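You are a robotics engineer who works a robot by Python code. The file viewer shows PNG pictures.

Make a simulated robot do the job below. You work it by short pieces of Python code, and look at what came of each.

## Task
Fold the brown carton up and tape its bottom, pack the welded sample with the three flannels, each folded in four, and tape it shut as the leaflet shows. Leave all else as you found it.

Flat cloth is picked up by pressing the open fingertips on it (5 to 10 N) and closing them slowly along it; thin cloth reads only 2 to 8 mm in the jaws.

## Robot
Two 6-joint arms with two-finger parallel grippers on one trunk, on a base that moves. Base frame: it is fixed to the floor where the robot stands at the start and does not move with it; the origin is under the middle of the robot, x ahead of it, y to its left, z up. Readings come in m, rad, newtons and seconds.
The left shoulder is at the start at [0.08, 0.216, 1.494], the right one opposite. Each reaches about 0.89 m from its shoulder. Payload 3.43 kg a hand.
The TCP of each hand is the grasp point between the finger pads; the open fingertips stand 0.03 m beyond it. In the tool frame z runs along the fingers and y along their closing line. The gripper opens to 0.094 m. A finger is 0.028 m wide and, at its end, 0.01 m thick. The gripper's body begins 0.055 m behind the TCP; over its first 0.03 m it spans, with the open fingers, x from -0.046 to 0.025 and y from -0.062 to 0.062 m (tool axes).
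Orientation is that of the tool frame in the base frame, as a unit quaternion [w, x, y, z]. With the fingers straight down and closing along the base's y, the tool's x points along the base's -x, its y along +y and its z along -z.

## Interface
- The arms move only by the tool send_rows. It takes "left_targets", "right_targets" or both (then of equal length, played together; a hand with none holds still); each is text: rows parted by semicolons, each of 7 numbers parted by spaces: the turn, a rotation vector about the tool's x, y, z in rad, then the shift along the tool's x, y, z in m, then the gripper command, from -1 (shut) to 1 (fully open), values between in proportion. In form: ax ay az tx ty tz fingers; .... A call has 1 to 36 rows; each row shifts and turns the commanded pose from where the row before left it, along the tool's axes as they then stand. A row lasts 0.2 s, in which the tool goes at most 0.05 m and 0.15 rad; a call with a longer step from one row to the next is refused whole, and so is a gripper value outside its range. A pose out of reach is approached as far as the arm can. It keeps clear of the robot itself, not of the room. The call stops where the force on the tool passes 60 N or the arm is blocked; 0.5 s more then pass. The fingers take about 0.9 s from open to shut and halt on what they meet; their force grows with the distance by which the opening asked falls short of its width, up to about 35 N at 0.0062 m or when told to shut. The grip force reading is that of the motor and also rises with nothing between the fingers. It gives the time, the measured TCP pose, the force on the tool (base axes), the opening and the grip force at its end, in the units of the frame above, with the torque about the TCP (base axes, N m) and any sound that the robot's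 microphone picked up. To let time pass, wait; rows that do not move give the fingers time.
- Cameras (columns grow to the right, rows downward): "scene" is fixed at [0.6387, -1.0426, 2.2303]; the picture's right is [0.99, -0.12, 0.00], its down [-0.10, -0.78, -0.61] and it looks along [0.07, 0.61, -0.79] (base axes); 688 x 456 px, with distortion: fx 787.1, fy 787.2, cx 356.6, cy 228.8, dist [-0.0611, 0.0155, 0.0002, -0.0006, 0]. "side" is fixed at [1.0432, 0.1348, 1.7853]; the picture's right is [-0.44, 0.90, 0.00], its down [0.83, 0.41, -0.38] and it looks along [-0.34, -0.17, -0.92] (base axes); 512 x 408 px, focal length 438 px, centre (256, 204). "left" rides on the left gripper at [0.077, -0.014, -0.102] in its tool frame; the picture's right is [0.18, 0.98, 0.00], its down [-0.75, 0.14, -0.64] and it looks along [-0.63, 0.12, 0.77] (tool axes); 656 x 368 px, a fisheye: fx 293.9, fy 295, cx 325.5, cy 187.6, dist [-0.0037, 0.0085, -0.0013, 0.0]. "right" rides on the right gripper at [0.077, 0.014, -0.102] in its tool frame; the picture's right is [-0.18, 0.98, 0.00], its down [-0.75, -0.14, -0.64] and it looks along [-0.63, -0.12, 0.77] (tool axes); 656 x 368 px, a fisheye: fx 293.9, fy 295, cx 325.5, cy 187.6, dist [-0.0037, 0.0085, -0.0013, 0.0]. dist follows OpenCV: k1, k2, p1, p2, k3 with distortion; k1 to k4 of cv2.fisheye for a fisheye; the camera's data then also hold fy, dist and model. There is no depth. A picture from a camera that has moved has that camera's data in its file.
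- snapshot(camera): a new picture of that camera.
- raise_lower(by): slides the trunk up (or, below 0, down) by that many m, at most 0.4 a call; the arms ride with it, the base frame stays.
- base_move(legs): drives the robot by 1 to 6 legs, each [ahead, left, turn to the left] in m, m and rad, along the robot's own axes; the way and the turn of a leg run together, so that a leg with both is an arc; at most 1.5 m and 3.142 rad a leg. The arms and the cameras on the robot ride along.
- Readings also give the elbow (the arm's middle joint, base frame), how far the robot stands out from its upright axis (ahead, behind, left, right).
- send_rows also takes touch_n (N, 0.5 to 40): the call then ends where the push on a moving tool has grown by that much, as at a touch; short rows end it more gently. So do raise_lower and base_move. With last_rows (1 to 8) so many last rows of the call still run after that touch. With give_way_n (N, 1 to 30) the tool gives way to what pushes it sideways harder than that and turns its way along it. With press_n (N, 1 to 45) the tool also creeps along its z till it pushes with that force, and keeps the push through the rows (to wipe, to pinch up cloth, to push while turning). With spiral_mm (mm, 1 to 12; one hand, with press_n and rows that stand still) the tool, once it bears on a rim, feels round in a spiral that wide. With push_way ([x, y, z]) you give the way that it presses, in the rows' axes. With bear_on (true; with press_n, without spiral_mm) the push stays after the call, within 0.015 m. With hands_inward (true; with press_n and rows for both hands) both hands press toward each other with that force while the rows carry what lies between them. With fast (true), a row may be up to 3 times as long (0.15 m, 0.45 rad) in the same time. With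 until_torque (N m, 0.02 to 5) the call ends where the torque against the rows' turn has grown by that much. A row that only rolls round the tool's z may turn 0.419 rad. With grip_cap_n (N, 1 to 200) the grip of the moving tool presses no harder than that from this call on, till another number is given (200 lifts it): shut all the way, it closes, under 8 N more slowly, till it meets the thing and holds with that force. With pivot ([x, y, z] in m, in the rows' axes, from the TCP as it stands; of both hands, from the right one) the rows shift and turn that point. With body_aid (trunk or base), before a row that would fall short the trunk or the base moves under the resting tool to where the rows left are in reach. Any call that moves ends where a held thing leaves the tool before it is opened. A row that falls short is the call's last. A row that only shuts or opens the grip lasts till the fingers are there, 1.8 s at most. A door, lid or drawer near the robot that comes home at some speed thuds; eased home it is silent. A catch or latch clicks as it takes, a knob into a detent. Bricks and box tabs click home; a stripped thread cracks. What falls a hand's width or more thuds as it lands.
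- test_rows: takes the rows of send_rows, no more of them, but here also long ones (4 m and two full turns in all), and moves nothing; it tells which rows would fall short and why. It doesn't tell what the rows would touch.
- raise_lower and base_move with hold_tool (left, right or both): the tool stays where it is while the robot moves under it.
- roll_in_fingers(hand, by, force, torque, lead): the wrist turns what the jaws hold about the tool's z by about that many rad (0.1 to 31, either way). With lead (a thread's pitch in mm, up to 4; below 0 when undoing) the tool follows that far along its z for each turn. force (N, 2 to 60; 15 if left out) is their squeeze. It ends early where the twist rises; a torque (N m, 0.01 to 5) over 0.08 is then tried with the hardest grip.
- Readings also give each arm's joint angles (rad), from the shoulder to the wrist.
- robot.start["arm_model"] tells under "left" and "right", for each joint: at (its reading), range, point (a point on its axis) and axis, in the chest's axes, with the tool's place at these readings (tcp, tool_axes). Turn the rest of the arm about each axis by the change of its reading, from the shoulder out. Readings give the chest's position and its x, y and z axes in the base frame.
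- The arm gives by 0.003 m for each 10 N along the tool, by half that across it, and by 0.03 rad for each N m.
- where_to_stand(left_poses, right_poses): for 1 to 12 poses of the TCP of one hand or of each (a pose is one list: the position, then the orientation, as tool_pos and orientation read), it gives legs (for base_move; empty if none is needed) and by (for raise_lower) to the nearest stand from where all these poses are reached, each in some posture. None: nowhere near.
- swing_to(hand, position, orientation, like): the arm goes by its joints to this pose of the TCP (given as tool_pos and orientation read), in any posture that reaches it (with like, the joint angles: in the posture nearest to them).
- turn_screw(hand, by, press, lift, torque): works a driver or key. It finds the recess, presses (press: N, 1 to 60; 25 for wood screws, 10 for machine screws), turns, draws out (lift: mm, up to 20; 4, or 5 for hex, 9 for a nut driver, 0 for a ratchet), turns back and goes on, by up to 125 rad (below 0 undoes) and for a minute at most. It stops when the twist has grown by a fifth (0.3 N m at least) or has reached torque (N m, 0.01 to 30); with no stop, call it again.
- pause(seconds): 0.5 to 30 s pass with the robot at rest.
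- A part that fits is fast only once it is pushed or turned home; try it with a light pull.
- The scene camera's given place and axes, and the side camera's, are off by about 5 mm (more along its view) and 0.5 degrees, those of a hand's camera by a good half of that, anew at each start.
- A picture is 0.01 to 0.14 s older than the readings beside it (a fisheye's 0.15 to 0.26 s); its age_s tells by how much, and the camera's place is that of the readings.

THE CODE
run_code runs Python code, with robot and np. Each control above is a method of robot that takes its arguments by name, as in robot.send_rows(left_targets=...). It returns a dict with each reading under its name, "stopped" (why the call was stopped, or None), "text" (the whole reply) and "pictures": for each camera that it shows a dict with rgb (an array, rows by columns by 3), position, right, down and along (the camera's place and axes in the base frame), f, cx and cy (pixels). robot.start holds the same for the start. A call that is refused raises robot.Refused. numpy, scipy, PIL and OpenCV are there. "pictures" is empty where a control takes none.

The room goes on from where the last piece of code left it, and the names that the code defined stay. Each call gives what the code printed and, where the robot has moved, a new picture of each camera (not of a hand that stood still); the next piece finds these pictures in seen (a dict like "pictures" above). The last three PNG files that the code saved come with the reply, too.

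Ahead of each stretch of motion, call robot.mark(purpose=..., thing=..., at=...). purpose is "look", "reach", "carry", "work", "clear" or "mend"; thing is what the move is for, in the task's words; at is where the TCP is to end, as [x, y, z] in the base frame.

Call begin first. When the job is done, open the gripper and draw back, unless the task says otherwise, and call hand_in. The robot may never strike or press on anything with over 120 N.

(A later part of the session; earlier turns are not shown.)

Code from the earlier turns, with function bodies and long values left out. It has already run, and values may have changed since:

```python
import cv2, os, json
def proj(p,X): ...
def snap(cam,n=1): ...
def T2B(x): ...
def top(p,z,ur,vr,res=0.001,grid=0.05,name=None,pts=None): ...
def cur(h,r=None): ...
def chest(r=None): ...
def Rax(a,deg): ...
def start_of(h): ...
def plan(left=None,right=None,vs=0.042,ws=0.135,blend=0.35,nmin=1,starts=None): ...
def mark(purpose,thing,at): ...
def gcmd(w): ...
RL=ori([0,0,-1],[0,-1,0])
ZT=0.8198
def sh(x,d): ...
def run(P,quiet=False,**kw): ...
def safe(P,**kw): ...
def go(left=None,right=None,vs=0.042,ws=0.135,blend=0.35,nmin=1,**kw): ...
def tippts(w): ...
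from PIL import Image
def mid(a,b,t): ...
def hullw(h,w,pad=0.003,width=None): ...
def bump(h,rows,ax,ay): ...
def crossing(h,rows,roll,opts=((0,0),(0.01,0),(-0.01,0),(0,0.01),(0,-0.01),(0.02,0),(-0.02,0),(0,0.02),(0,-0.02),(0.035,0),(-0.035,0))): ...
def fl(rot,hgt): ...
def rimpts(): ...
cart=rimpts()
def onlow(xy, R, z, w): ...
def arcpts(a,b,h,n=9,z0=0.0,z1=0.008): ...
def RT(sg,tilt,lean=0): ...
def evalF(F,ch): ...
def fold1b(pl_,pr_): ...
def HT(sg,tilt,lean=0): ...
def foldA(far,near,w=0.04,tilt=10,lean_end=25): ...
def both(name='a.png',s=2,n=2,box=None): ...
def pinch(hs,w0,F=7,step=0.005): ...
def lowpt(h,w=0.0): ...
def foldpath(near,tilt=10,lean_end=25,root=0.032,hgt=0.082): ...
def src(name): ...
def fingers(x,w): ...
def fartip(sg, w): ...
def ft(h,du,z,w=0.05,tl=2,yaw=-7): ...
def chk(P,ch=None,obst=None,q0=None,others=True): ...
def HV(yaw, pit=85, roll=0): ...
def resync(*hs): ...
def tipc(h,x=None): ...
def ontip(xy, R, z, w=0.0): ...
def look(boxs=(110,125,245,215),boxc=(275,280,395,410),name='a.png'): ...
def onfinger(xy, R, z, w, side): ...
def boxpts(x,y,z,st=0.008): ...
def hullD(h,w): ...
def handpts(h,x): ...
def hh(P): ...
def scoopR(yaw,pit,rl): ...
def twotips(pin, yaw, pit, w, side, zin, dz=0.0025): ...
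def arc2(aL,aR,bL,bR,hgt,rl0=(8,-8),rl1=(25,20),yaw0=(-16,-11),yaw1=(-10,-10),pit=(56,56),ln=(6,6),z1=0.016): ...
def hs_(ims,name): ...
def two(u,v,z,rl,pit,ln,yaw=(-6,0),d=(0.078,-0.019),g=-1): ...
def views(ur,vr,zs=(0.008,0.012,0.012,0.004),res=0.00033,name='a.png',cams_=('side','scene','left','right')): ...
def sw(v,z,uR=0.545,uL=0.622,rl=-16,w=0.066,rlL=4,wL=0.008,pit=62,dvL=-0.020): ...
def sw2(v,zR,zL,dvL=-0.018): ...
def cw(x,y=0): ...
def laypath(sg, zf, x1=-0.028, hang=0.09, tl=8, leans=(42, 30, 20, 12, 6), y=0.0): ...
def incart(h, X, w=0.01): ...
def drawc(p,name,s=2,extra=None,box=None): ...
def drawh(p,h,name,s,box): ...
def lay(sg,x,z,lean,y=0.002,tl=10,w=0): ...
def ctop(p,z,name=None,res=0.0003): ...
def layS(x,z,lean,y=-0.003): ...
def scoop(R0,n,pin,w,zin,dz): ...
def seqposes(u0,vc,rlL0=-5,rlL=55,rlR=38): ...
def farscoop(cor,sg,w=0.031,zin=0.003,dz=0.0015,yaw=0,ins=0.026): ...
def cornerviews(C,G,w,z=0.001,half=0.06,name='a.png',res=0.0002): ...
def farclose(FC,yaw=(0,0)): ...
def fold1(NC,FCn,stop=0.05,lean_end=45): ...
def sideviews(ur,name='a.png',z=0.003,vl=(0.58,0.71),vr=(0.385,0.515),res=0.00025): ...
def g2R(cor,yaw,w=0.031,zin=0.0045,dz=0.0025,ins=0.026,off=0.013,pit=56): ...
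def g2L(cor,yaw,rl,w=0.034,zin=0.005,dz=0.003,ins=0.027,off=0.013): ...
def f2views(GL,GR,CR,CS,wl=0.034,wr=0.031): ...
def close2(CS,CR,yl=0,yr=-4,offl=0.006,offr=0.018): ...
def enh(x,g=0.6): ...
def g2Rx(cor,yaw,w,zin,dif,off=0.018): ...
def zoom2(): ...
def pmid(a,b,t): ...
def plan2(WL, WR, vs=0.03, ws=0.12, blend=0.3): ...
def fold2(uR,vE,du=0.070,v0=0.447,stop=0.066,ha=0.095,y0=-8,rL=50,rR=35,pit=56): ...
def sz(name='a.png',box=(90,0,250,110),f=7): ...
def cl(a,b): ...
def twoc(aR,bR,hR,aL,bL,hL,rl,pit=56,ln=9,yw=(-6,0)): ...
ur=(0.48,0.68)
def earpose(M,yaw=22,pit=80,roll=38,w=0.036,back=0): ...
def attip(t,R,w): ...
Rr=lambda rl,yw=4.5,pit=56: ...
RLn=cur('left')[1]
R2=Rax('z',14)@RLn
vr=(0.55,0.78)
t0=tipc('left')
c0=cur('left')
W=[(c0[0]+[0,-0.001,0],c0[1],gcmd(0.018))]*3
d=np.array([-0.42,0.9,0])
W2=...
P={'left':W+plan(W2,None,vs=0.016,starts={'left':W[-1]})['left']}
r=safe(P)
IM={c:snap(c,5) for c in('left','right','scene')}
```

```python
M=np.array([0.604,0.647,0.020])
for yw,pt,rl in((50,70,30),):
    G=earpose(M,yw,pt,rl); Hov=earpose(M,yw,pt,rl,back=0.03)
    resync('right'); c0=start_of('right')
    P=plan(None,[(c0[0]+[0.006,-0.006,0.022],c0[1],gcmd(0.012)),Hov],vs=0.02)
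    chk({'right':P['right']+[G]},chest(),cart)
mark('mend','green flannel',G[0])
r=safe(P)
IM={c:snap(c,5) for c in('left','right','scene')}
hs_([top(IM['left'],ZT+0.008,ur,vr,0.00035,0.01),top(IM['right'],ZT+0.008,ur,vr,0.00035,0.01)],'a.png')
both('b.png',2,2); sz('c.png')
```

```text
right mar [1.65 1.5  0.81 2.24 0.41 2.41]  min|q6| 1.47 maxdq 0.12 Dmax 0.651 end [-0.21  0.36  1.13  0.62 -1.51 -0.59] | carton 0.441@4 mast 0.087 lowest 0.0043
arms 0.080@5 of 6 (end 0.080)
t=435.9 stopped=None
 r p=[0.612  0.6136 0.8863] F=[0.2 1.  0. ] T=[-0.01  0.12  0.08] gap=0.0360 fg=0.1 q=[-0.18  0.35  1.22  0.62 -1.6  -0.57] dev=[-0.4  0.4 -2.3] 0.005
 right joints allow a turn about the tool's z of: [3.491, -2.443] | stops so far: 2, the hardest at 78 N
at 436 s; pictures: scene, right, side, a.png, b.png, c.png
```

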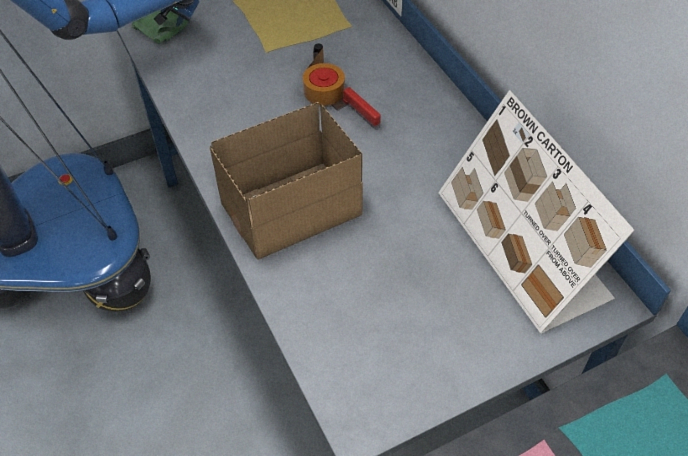

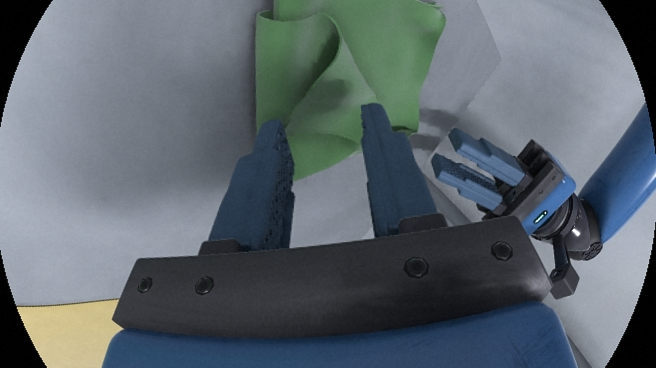

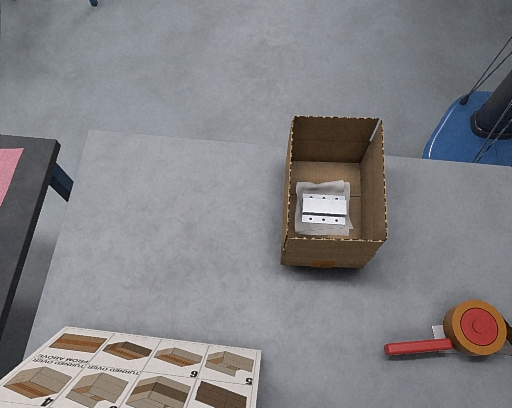

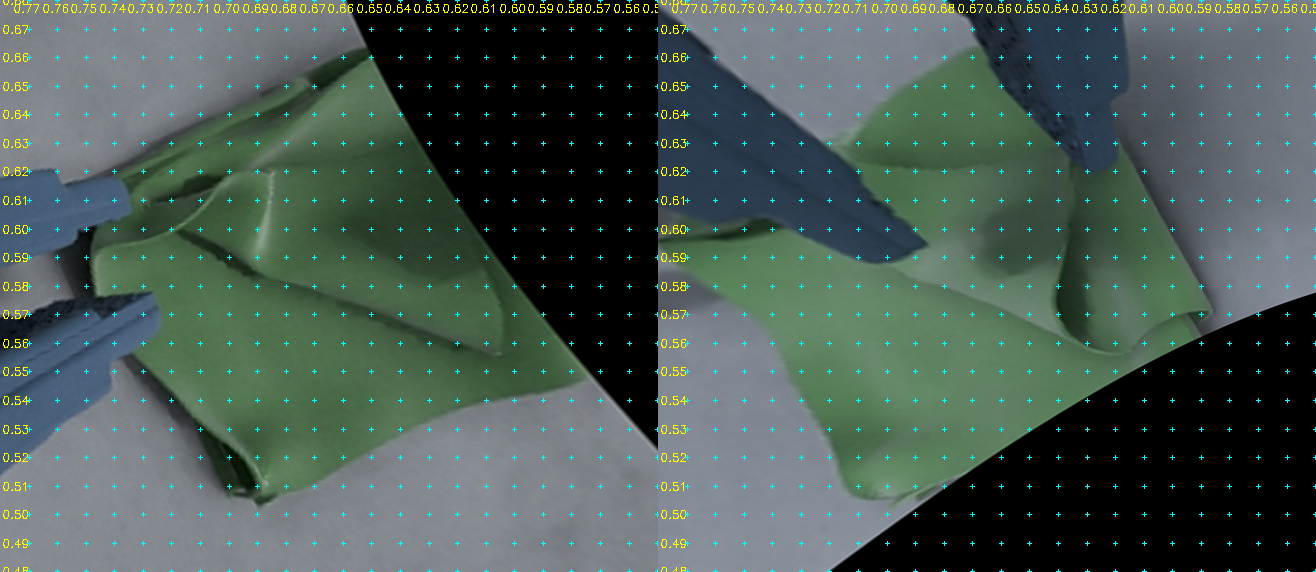

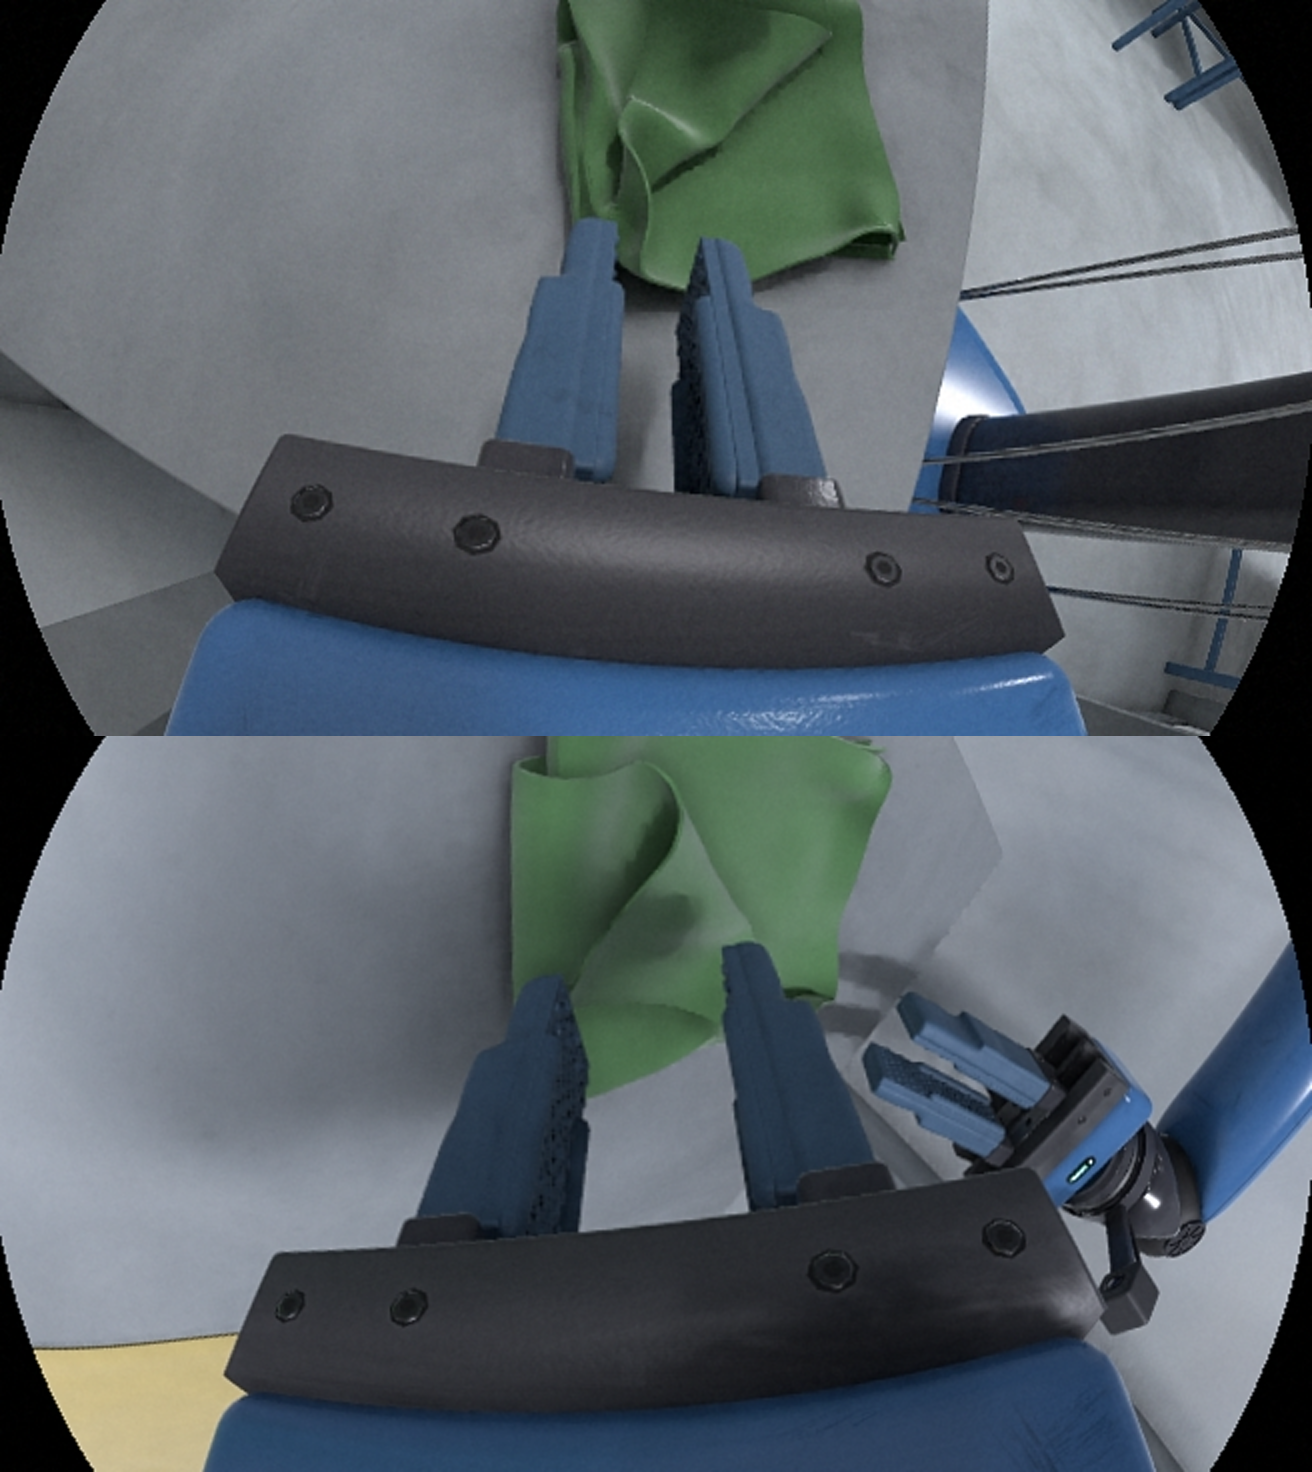

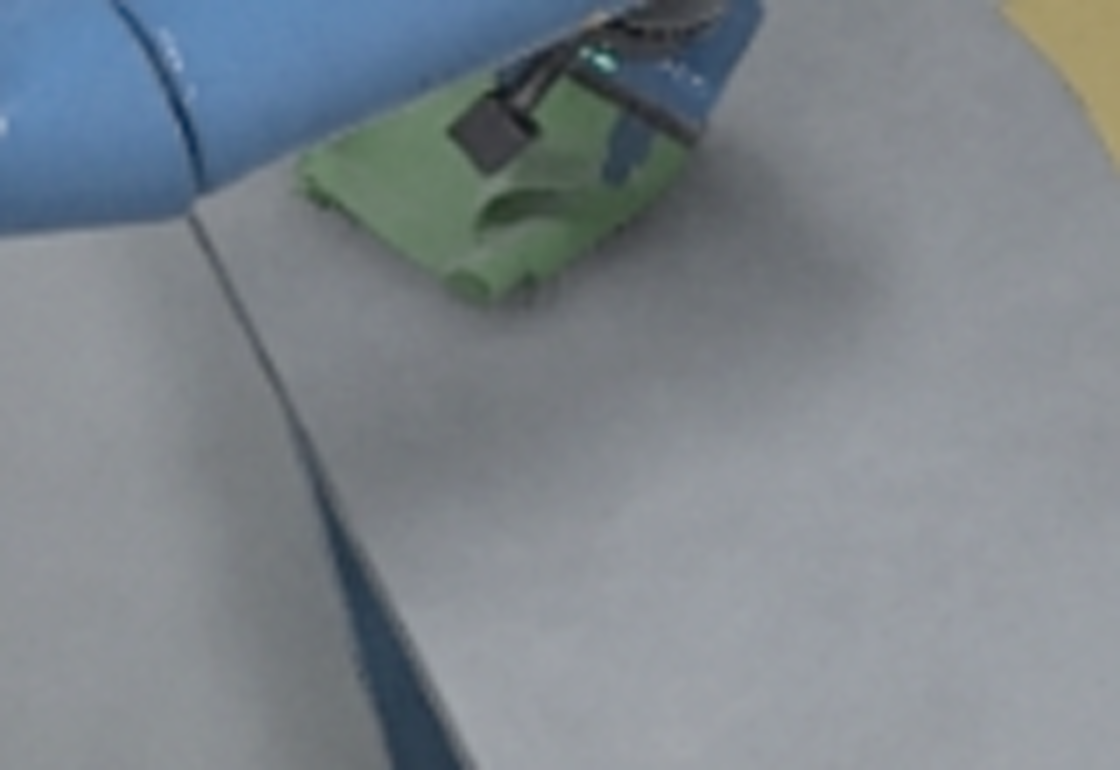

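```python
def outer(pe,zlow,yaw,pit,roll,w):
    # outer (tool -y) fingertip's pad edge over pe, its lowest point at zlow
    R=HV(yaw,pit,roll); T=tippts(w); X=T[T[:,1]<0]@R.T; c=R@np.array([0,-w/2,0.03])
    return (np.array([pe[0]-c[0],pe[1]-c[1],ZT+zlow-X[:,2].min()]),R,gcmd(w))
resync('right')
W=[outer((0.593,0.611),0.024,20,80,32,0.032),outer((0.592,0.612),0.0125,14,82,32,0.032),outer((0.589,0.638),0.0115,14,82,32,0.032)]
P=plan(None,W,vs=0.012,blend=0.25); chk(P,chest(),cart)
print([round(min(f[:,2].min() for f in fingers(x,0.032))-ZT,3) for x in P['right']])
r=safe(P)
both('b.png',2,2); sz('c.png')
```

```text
right mar [1.61 1.34 1.14 2.24 0.42 2.47]  min|q6| 1.43 maxdq 0.13 Dmax 0.597 end [-0.26  0.2   1.39  0.55 -1.43  0.04] | carton 0.442@0 mast 0.087 lowest 0.0115
arms 0.076@8 of 9 (end 0.076)
[np.float64(0.027), np.float64(0.026), np.float64(0.025), np.float64(0.025), np.float64(0.02), np.float64(0.013), np.float64(0.012), np.float64(0.012), np.float64(0.011)]
t=437.9 stopped=None
 r p=[0.5855 0.6351 0.8684] F=[-0.1 -0.7  0.1] T=[ 0.03  0.03 -0.09] gap=0.0330 fg=0.1 q=[-0.26  0.2   1.39  0.55 -1.43  0.04] dev=[-0.   0.3 -1. ] 0.006
 right joints allow a turn about the tool's z of: [2.967, -2.967] | stops so far: 2, the hardest at 78 N
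at 438 s; pictures: scene, right, side, b.png, c.png
```

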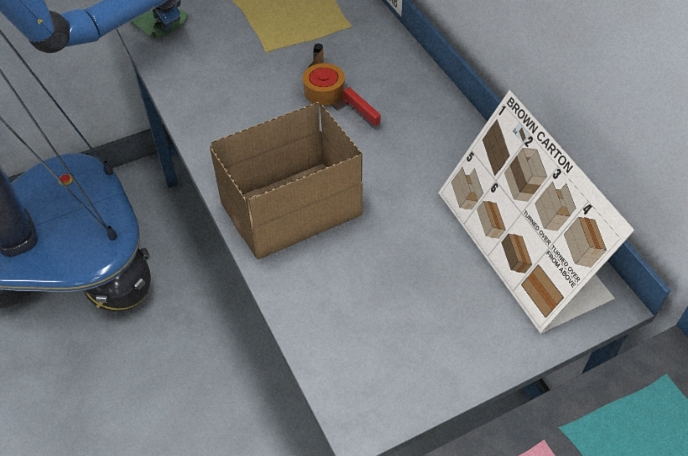

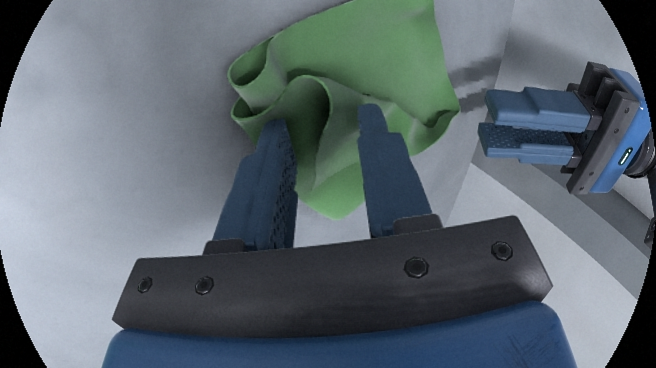

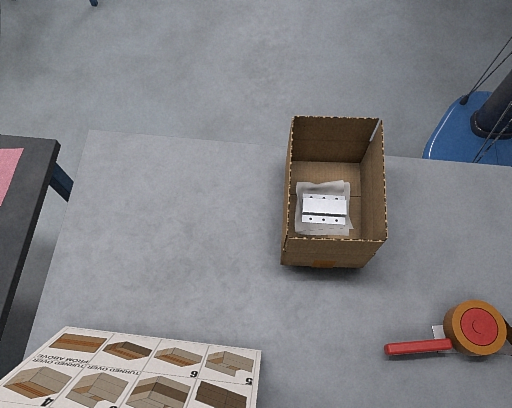

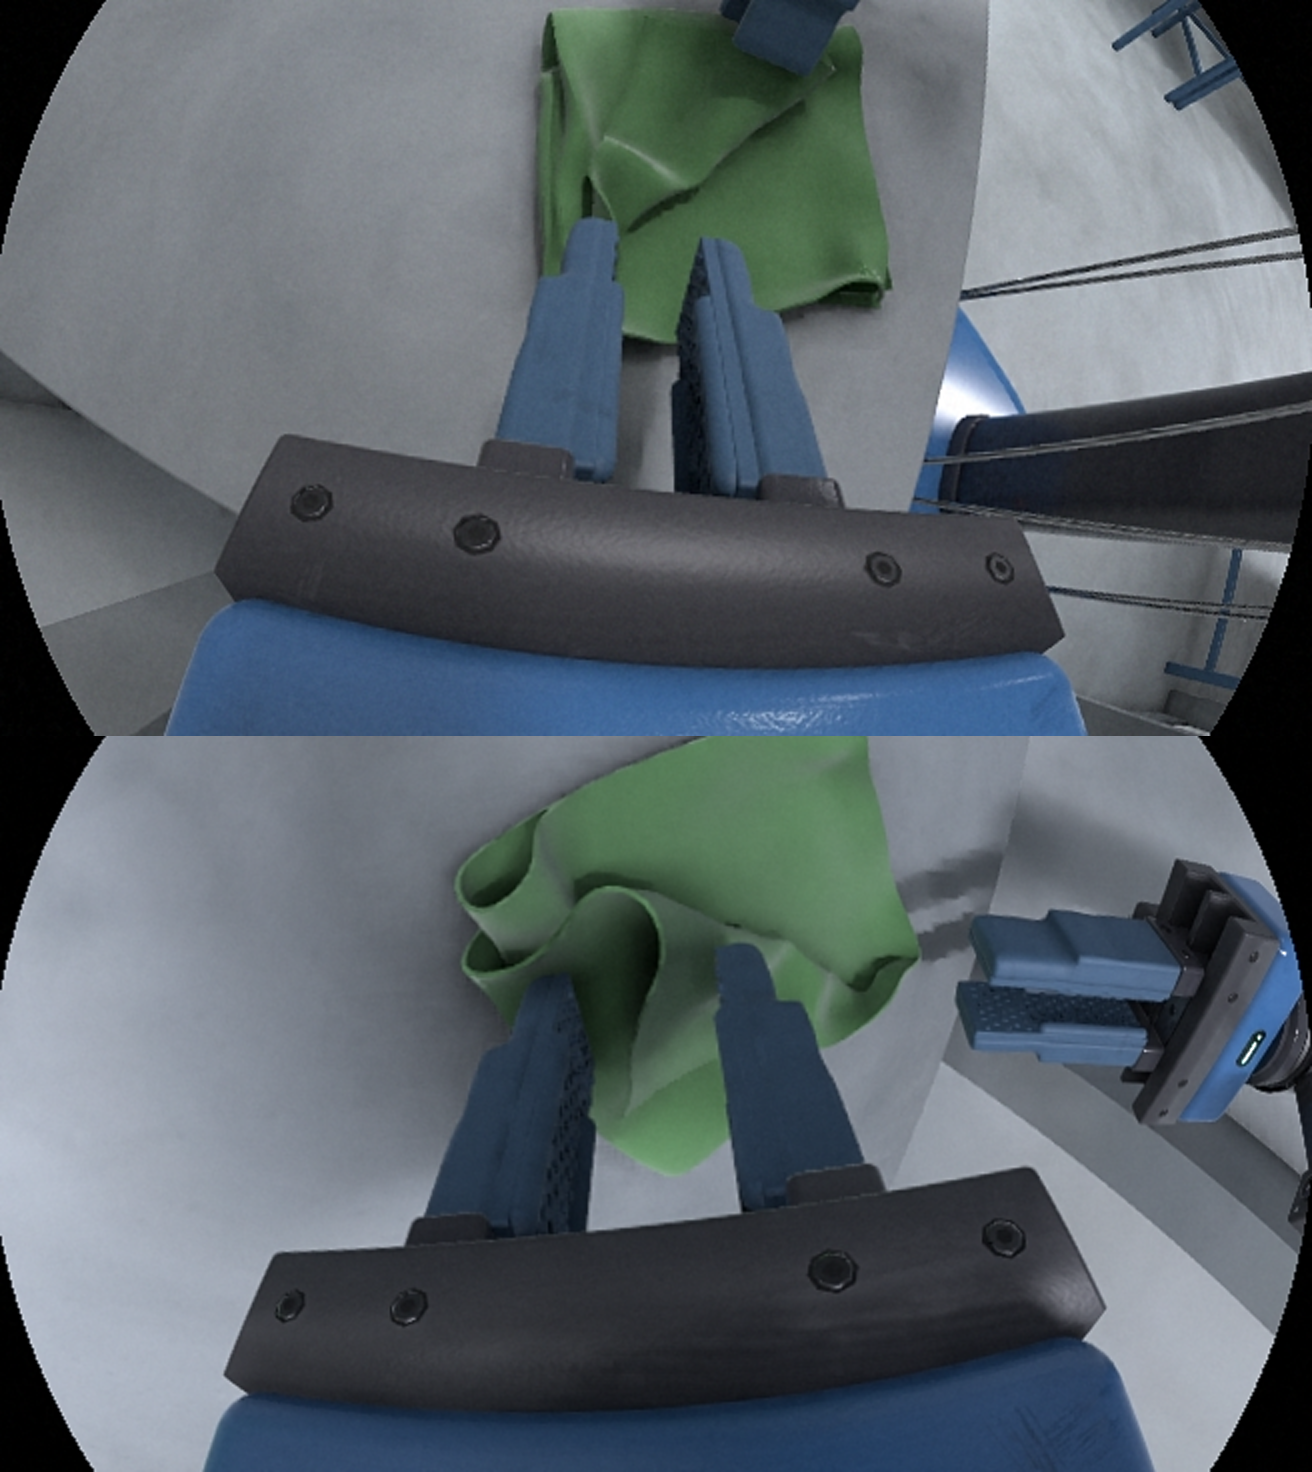

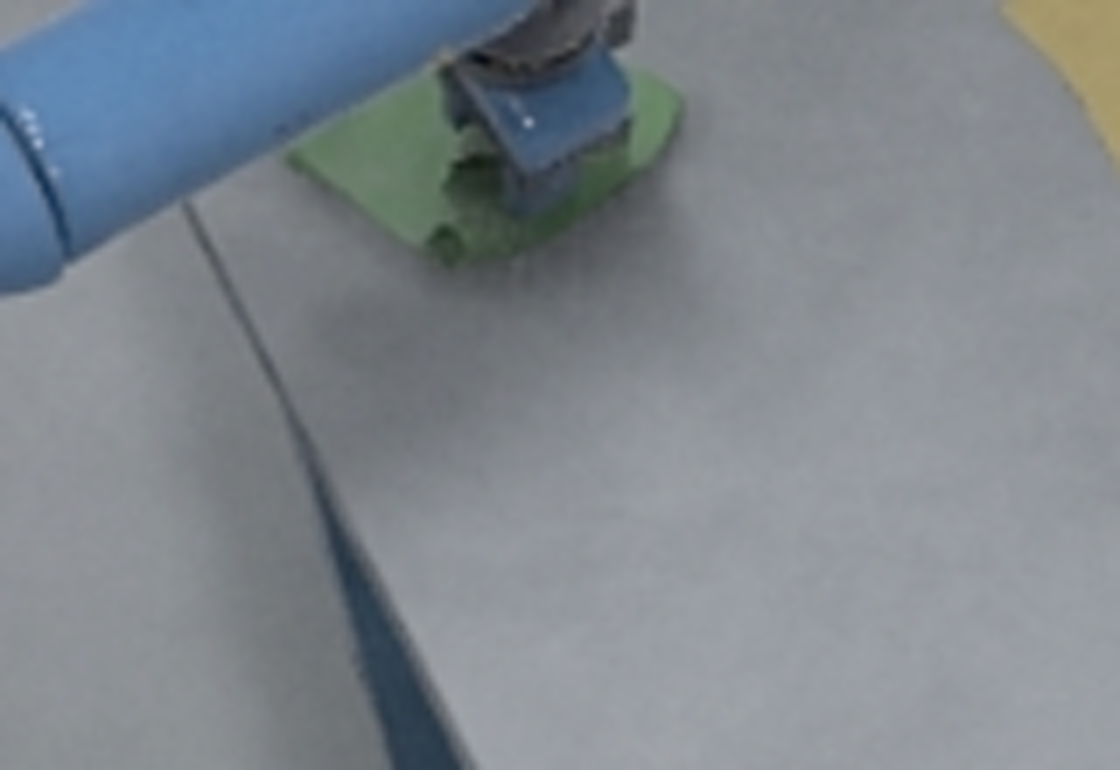

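```python
IM={c:snap(c,5) for c in('left','right','scene')}
vr=(0.57,0.80)
pts=[X for f in fingers(cur('right'),0.033) for X in f[[0,3]]]; print(np.array(pts)-[0,0,ZT])
hs_([top(IM['left'],ZT+0.008,ur,vr,0.00035,0.01,pts=pts),top(IM['right'],ZT+0.012,ur,vr,0.00035,0.01,pts=pts)],'a.png')
```

```text
[[0.5957 0.6681 0.0342]
 [0.5683 0.6633 0.0309]
 [0.6029 0.6393 0.0157]
 [0.5755 0.6345 0.0125]]
at 438 s; pictures: a.png
```

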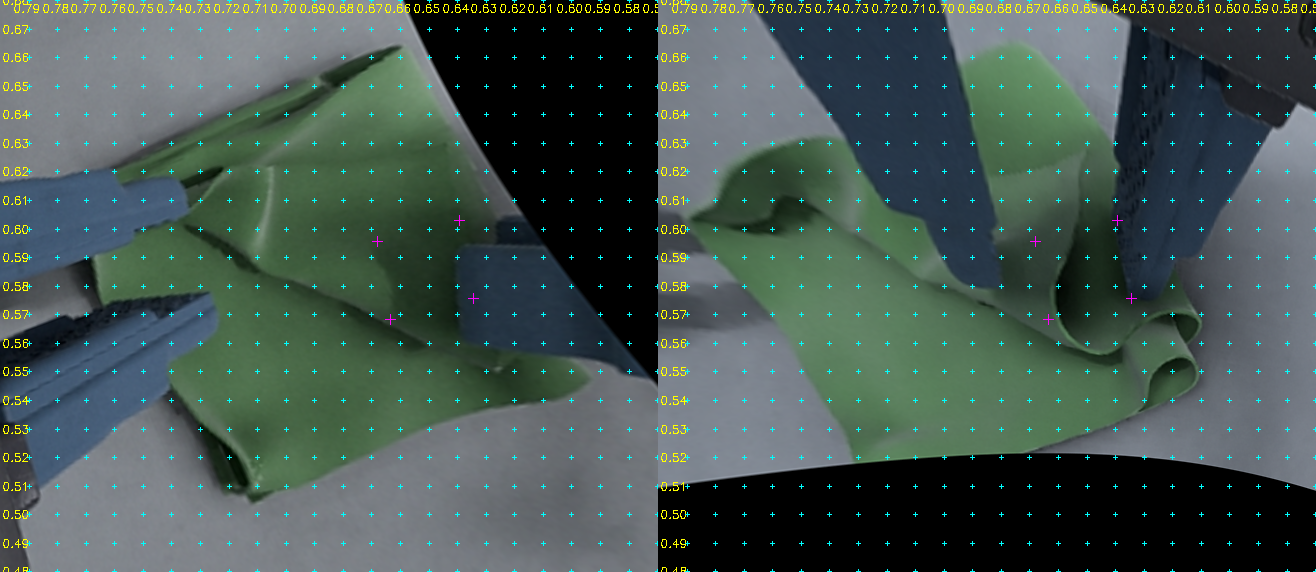

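```python
RAl=Rax('z',14)@Rax('u',-42)@Rax('v',4)@RL
Al=ontip((0.632,0.706),RAl,ZT+0.006,0)
print([f[f[:,2].argmin()] for f in fingers(Al,0.002)])
P=plan([sh(Al,(-0.004,0.016,0.034)),Al],None,vs=0.02); chk(P,chest(),cart)
Wr=[outer((0.586,0.664),0.0125,14,82,32,0.032),outer((0.599,0.670),0.016,26,82,30,0.032)]
print(hh({'left':P['left']+[Al]*2,'right':[cur('right')+(gcmd(0.033),)]*len(P['left'])+Wr}))
mark('mend','green flannel',Al[0])
r=safe(P,quiet=True)
r=run({'left':[Al]*5},press_n=6,bear_on=True)
print([f[:,2].min()-ZT for f in fingers(cur('left'),0.002)])
mark('mend','green flannel',Wr[-1][0])
r=go(None,Wr[:1],vs=0.008)
both('b.png',2,2)
```

```text
[array([0.6275, 0.7157, 0.8262]), array([0.6314, 0.7165, 0.826 ])]
left mar [1.65 1.3  1.16 2.03 0.42 1.32]  min|q6| 1.43 maxdq 0.06 Dmax 0.605 end [ 0.04  0.27  1.19  0.74 -1.43  1.64] | carton 0.717@6 mast 0.087 lowest 0.0062
arms 0.034@6 of 7 (end 0.034)
[0.076 0.067 0.057 0.05  0.043 0.04  0.039 0.024 0.016]
t=440.9 stopped=None
 l p=[0.6302 0.722  0.8541] F=[-2.3  1.7  3.8] T=[-0.07  0.01  0.36] gap=0.0000 fg=27.3 q=[ 0.03  0.28  1.17  0.75 -1.42  1.63]
 left joints allow a turn about the tool's z of: [4.538, -1.222] | stops so far: 2, the hardest at 78 N
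[np.float64(0.002833800528843966), np.float64(0.0026242223544054033)]
t=442.3 stopped=None
 r p=[0.5819 0.6606 0.8702] F=[-0.1 -1.   0.4] T=[ 0.21 -0.07 -0.12] gap=0.0330 fg=0.1 q=[-0.32  0.22  1.38  0.54 -1.4   0.09] dev=[-0.6 -0.3 -0.2] 0.007
 right joints allow a turn about the tool's z of: [2.793, -2.967] | stops so far: 2, the hardest at 78 N
at 442 s; pictures: scene, right, left, side, b.png
```

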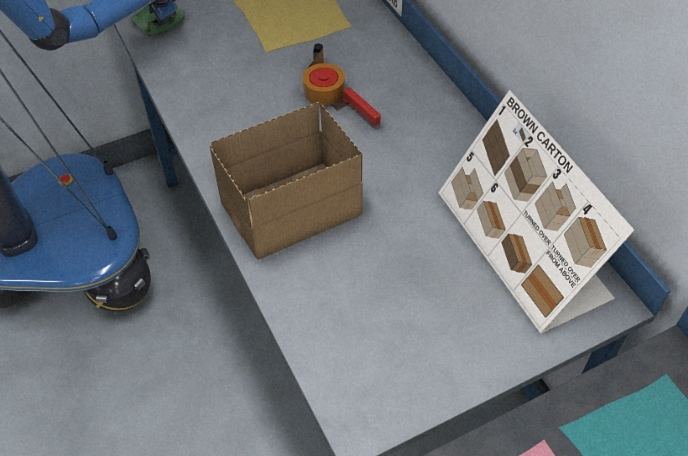

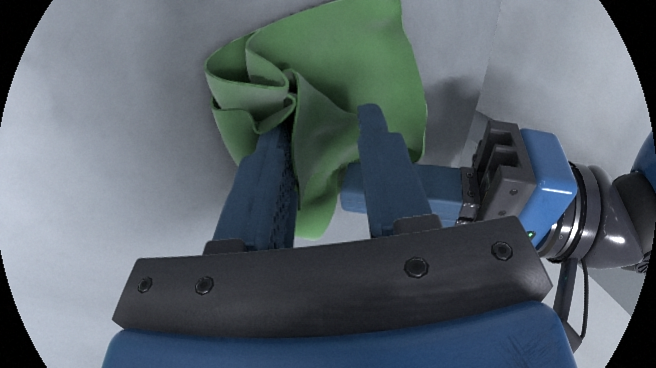

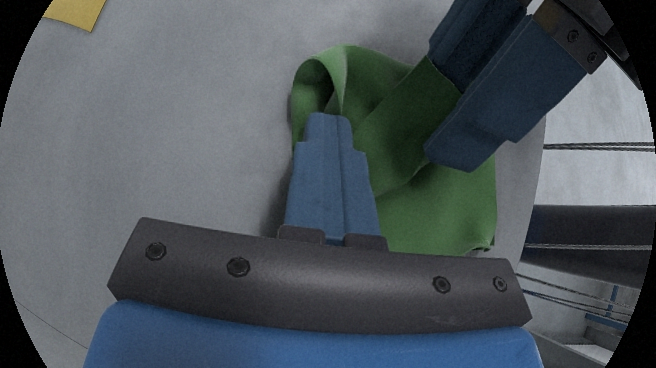

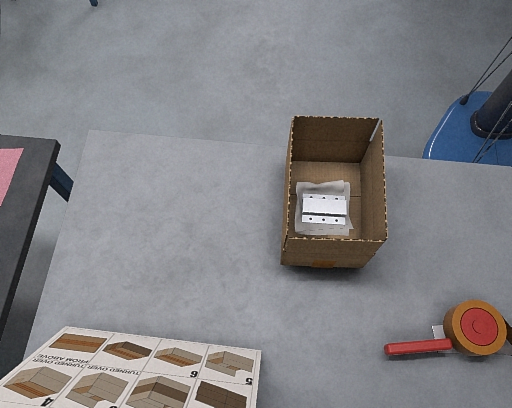

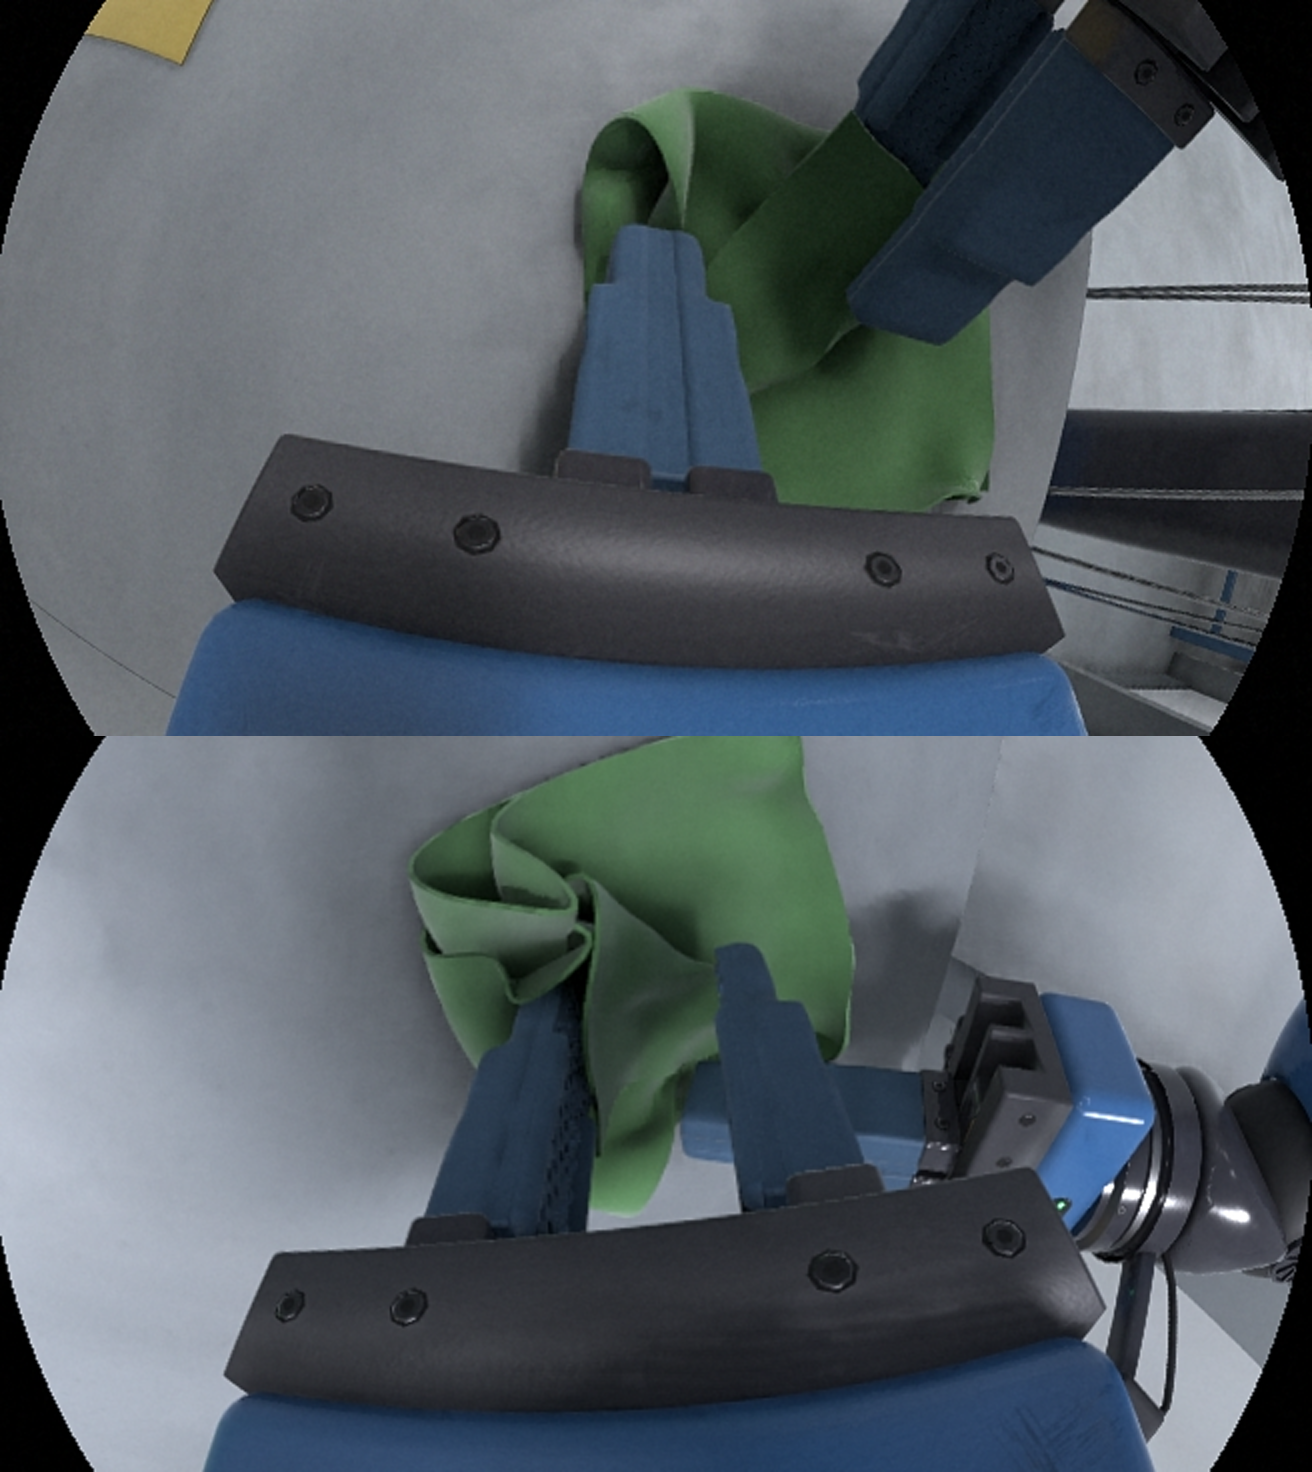

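```python
IM={c:snap(c,6) for c in('left','right','scene')}
A=cv2.resize(enh(IM['left']['rgb'][10:210,280:520]),None,fx=5,fy=5,interpolation=cv2.INTER_CUBIC)
B=cv2.resize(enh(IM['right']['rgb'][20:250,190:430]),None,fx=5,fy=5,interpolation=cv2.INTER_CUBIC)
x=cur('right')
def mk(im,p,pts,o,s):
    for X in pts:
        uv=(proj(p,T2B(X)).ravel()-o+0.5)*s; cv2.drawMarker(im,tuple(int(a) for a in uv),(255,0,255),0,9,1)
pts=[x[0]+x[1]@np.array([a,-0.0165,z]) for a in(-0.014,0.014) for z in(0.03,0.02,0.01,0.0)]
mk(A,IM['left'],pts,np.array([280,10]),5); mk(B,IM['right'],pts,np.array([190,20]),5)
Image.fromarray(A).save('a.png'); Image.fromarray(B).save('b.png'); sz('c.png')
```

```text
at 442 s; pictures: a.png, b.png, c.png
```

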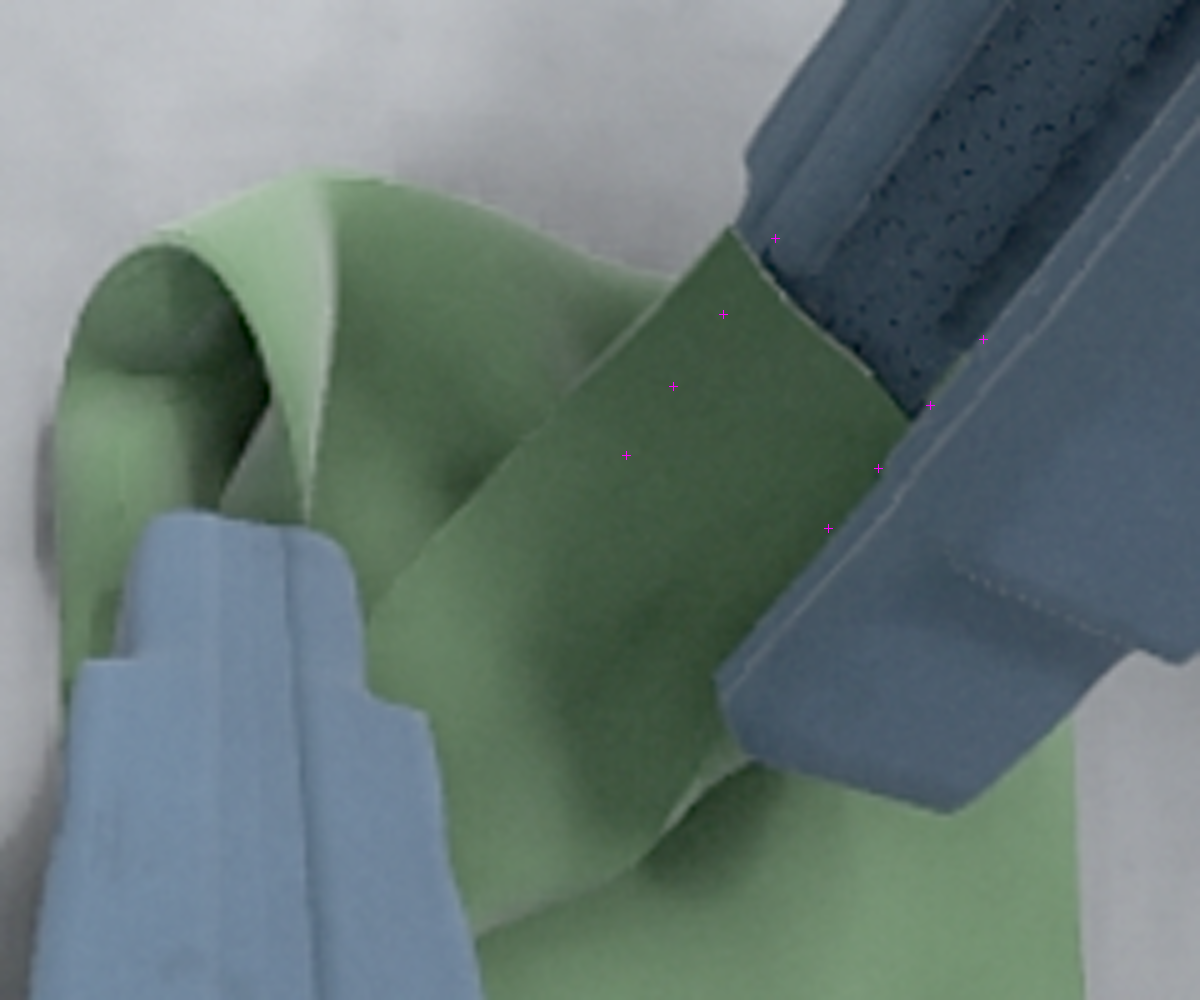

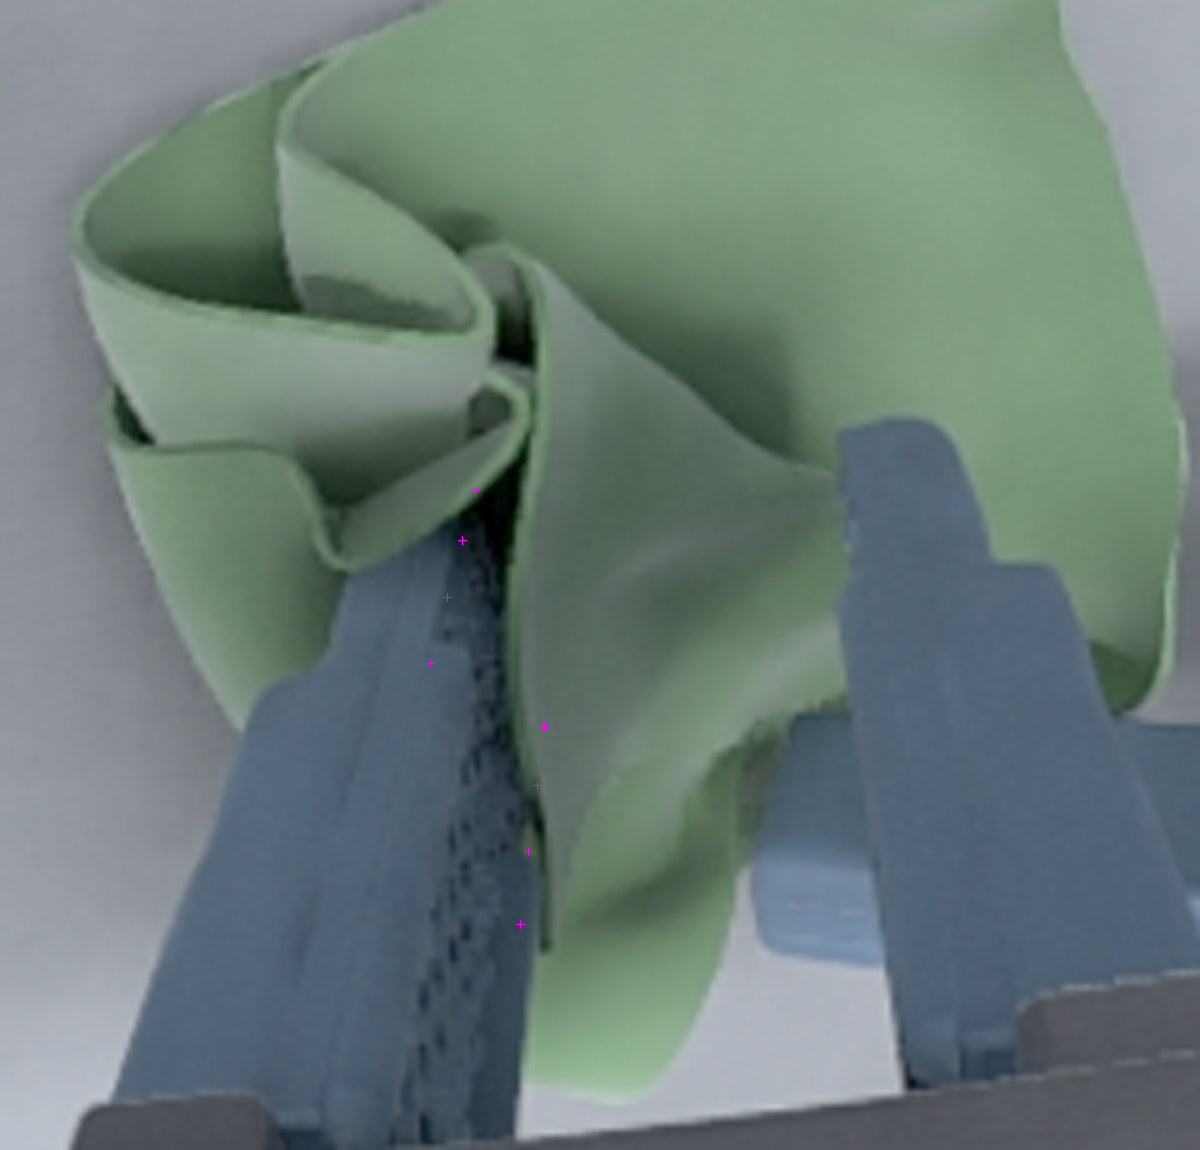

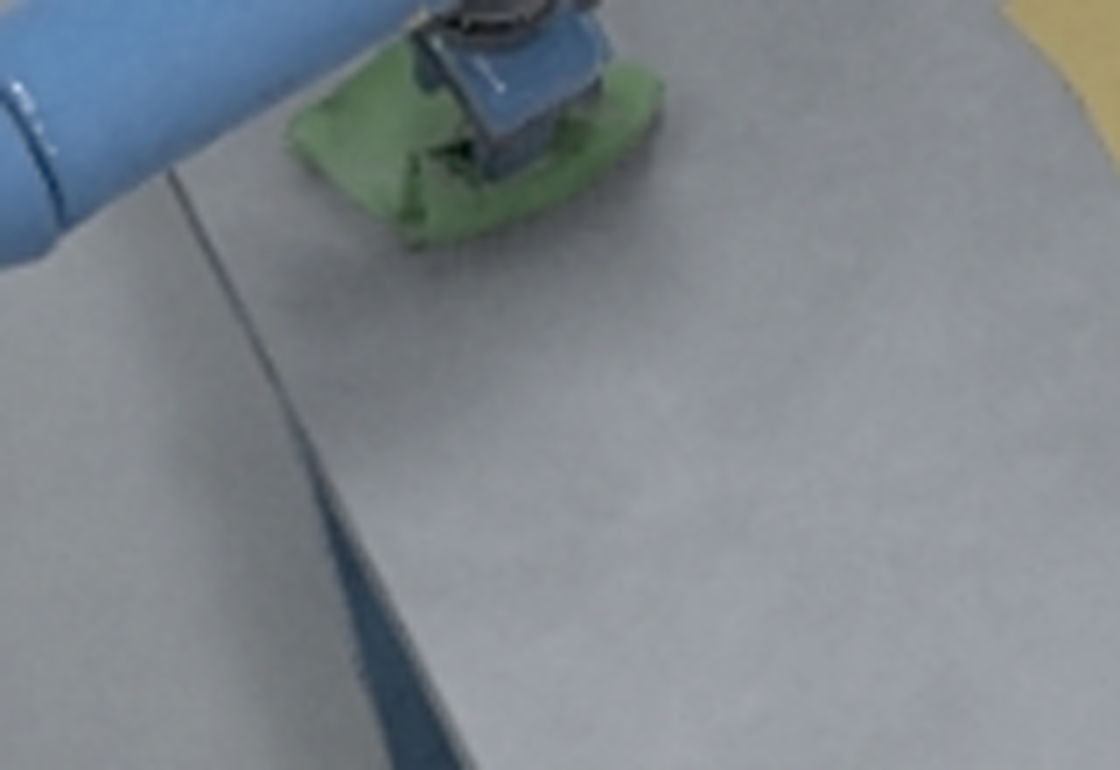

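```python
W=[outer((0.589,0.6625),0.0145,14,82,32,w) for w in(0.024,0.016,0.010)]
W+=[W[-1][:2]+(-1,)]*2
r=run({'right':W})
G=W[-1]
r=go(None,[sh(G,(0.002,-0.018,-0.001)),sh(G,(0.0,-0.014,0.022))],vs=0.009)
both('b.png',2,2); sz('c.png')
```

```text
t=443.7 stopped=None
 r p=[0.5868 0.6501 0.8666] F=[-0.7  1.1 -0.2] T=[ 0.01 -0.06 -0.23] gap=0.0019 fg=34.5 q=[-0.3   0.22  1.36  0.55 -1.4   0.06] dev=[-1.  -0.2  0. ] 0.006
 right joints allow a turn about the tool's z of: [2.793, -2.967] | stops so far: 2, the hardest at 78 N
t=446.1 stopped=None
 r p=[0.5884 0.6366 0.8886] F=[-0.3  0.9 -0.7] T=[ 0.12  0.04 -0.03] gap=0.0019 fg=34.9 q=[-0.27  0.21  1.44  0.55 -1.48  0.08] dev=[0.6 0.3 0. ] 0.006
 right joints allow a turn about the tool's z of: [2.793, -2.967] | stops so far: 2, the hardest at 78 N
at 446 s; pictures: scene, right, side, b.png, c.png
```

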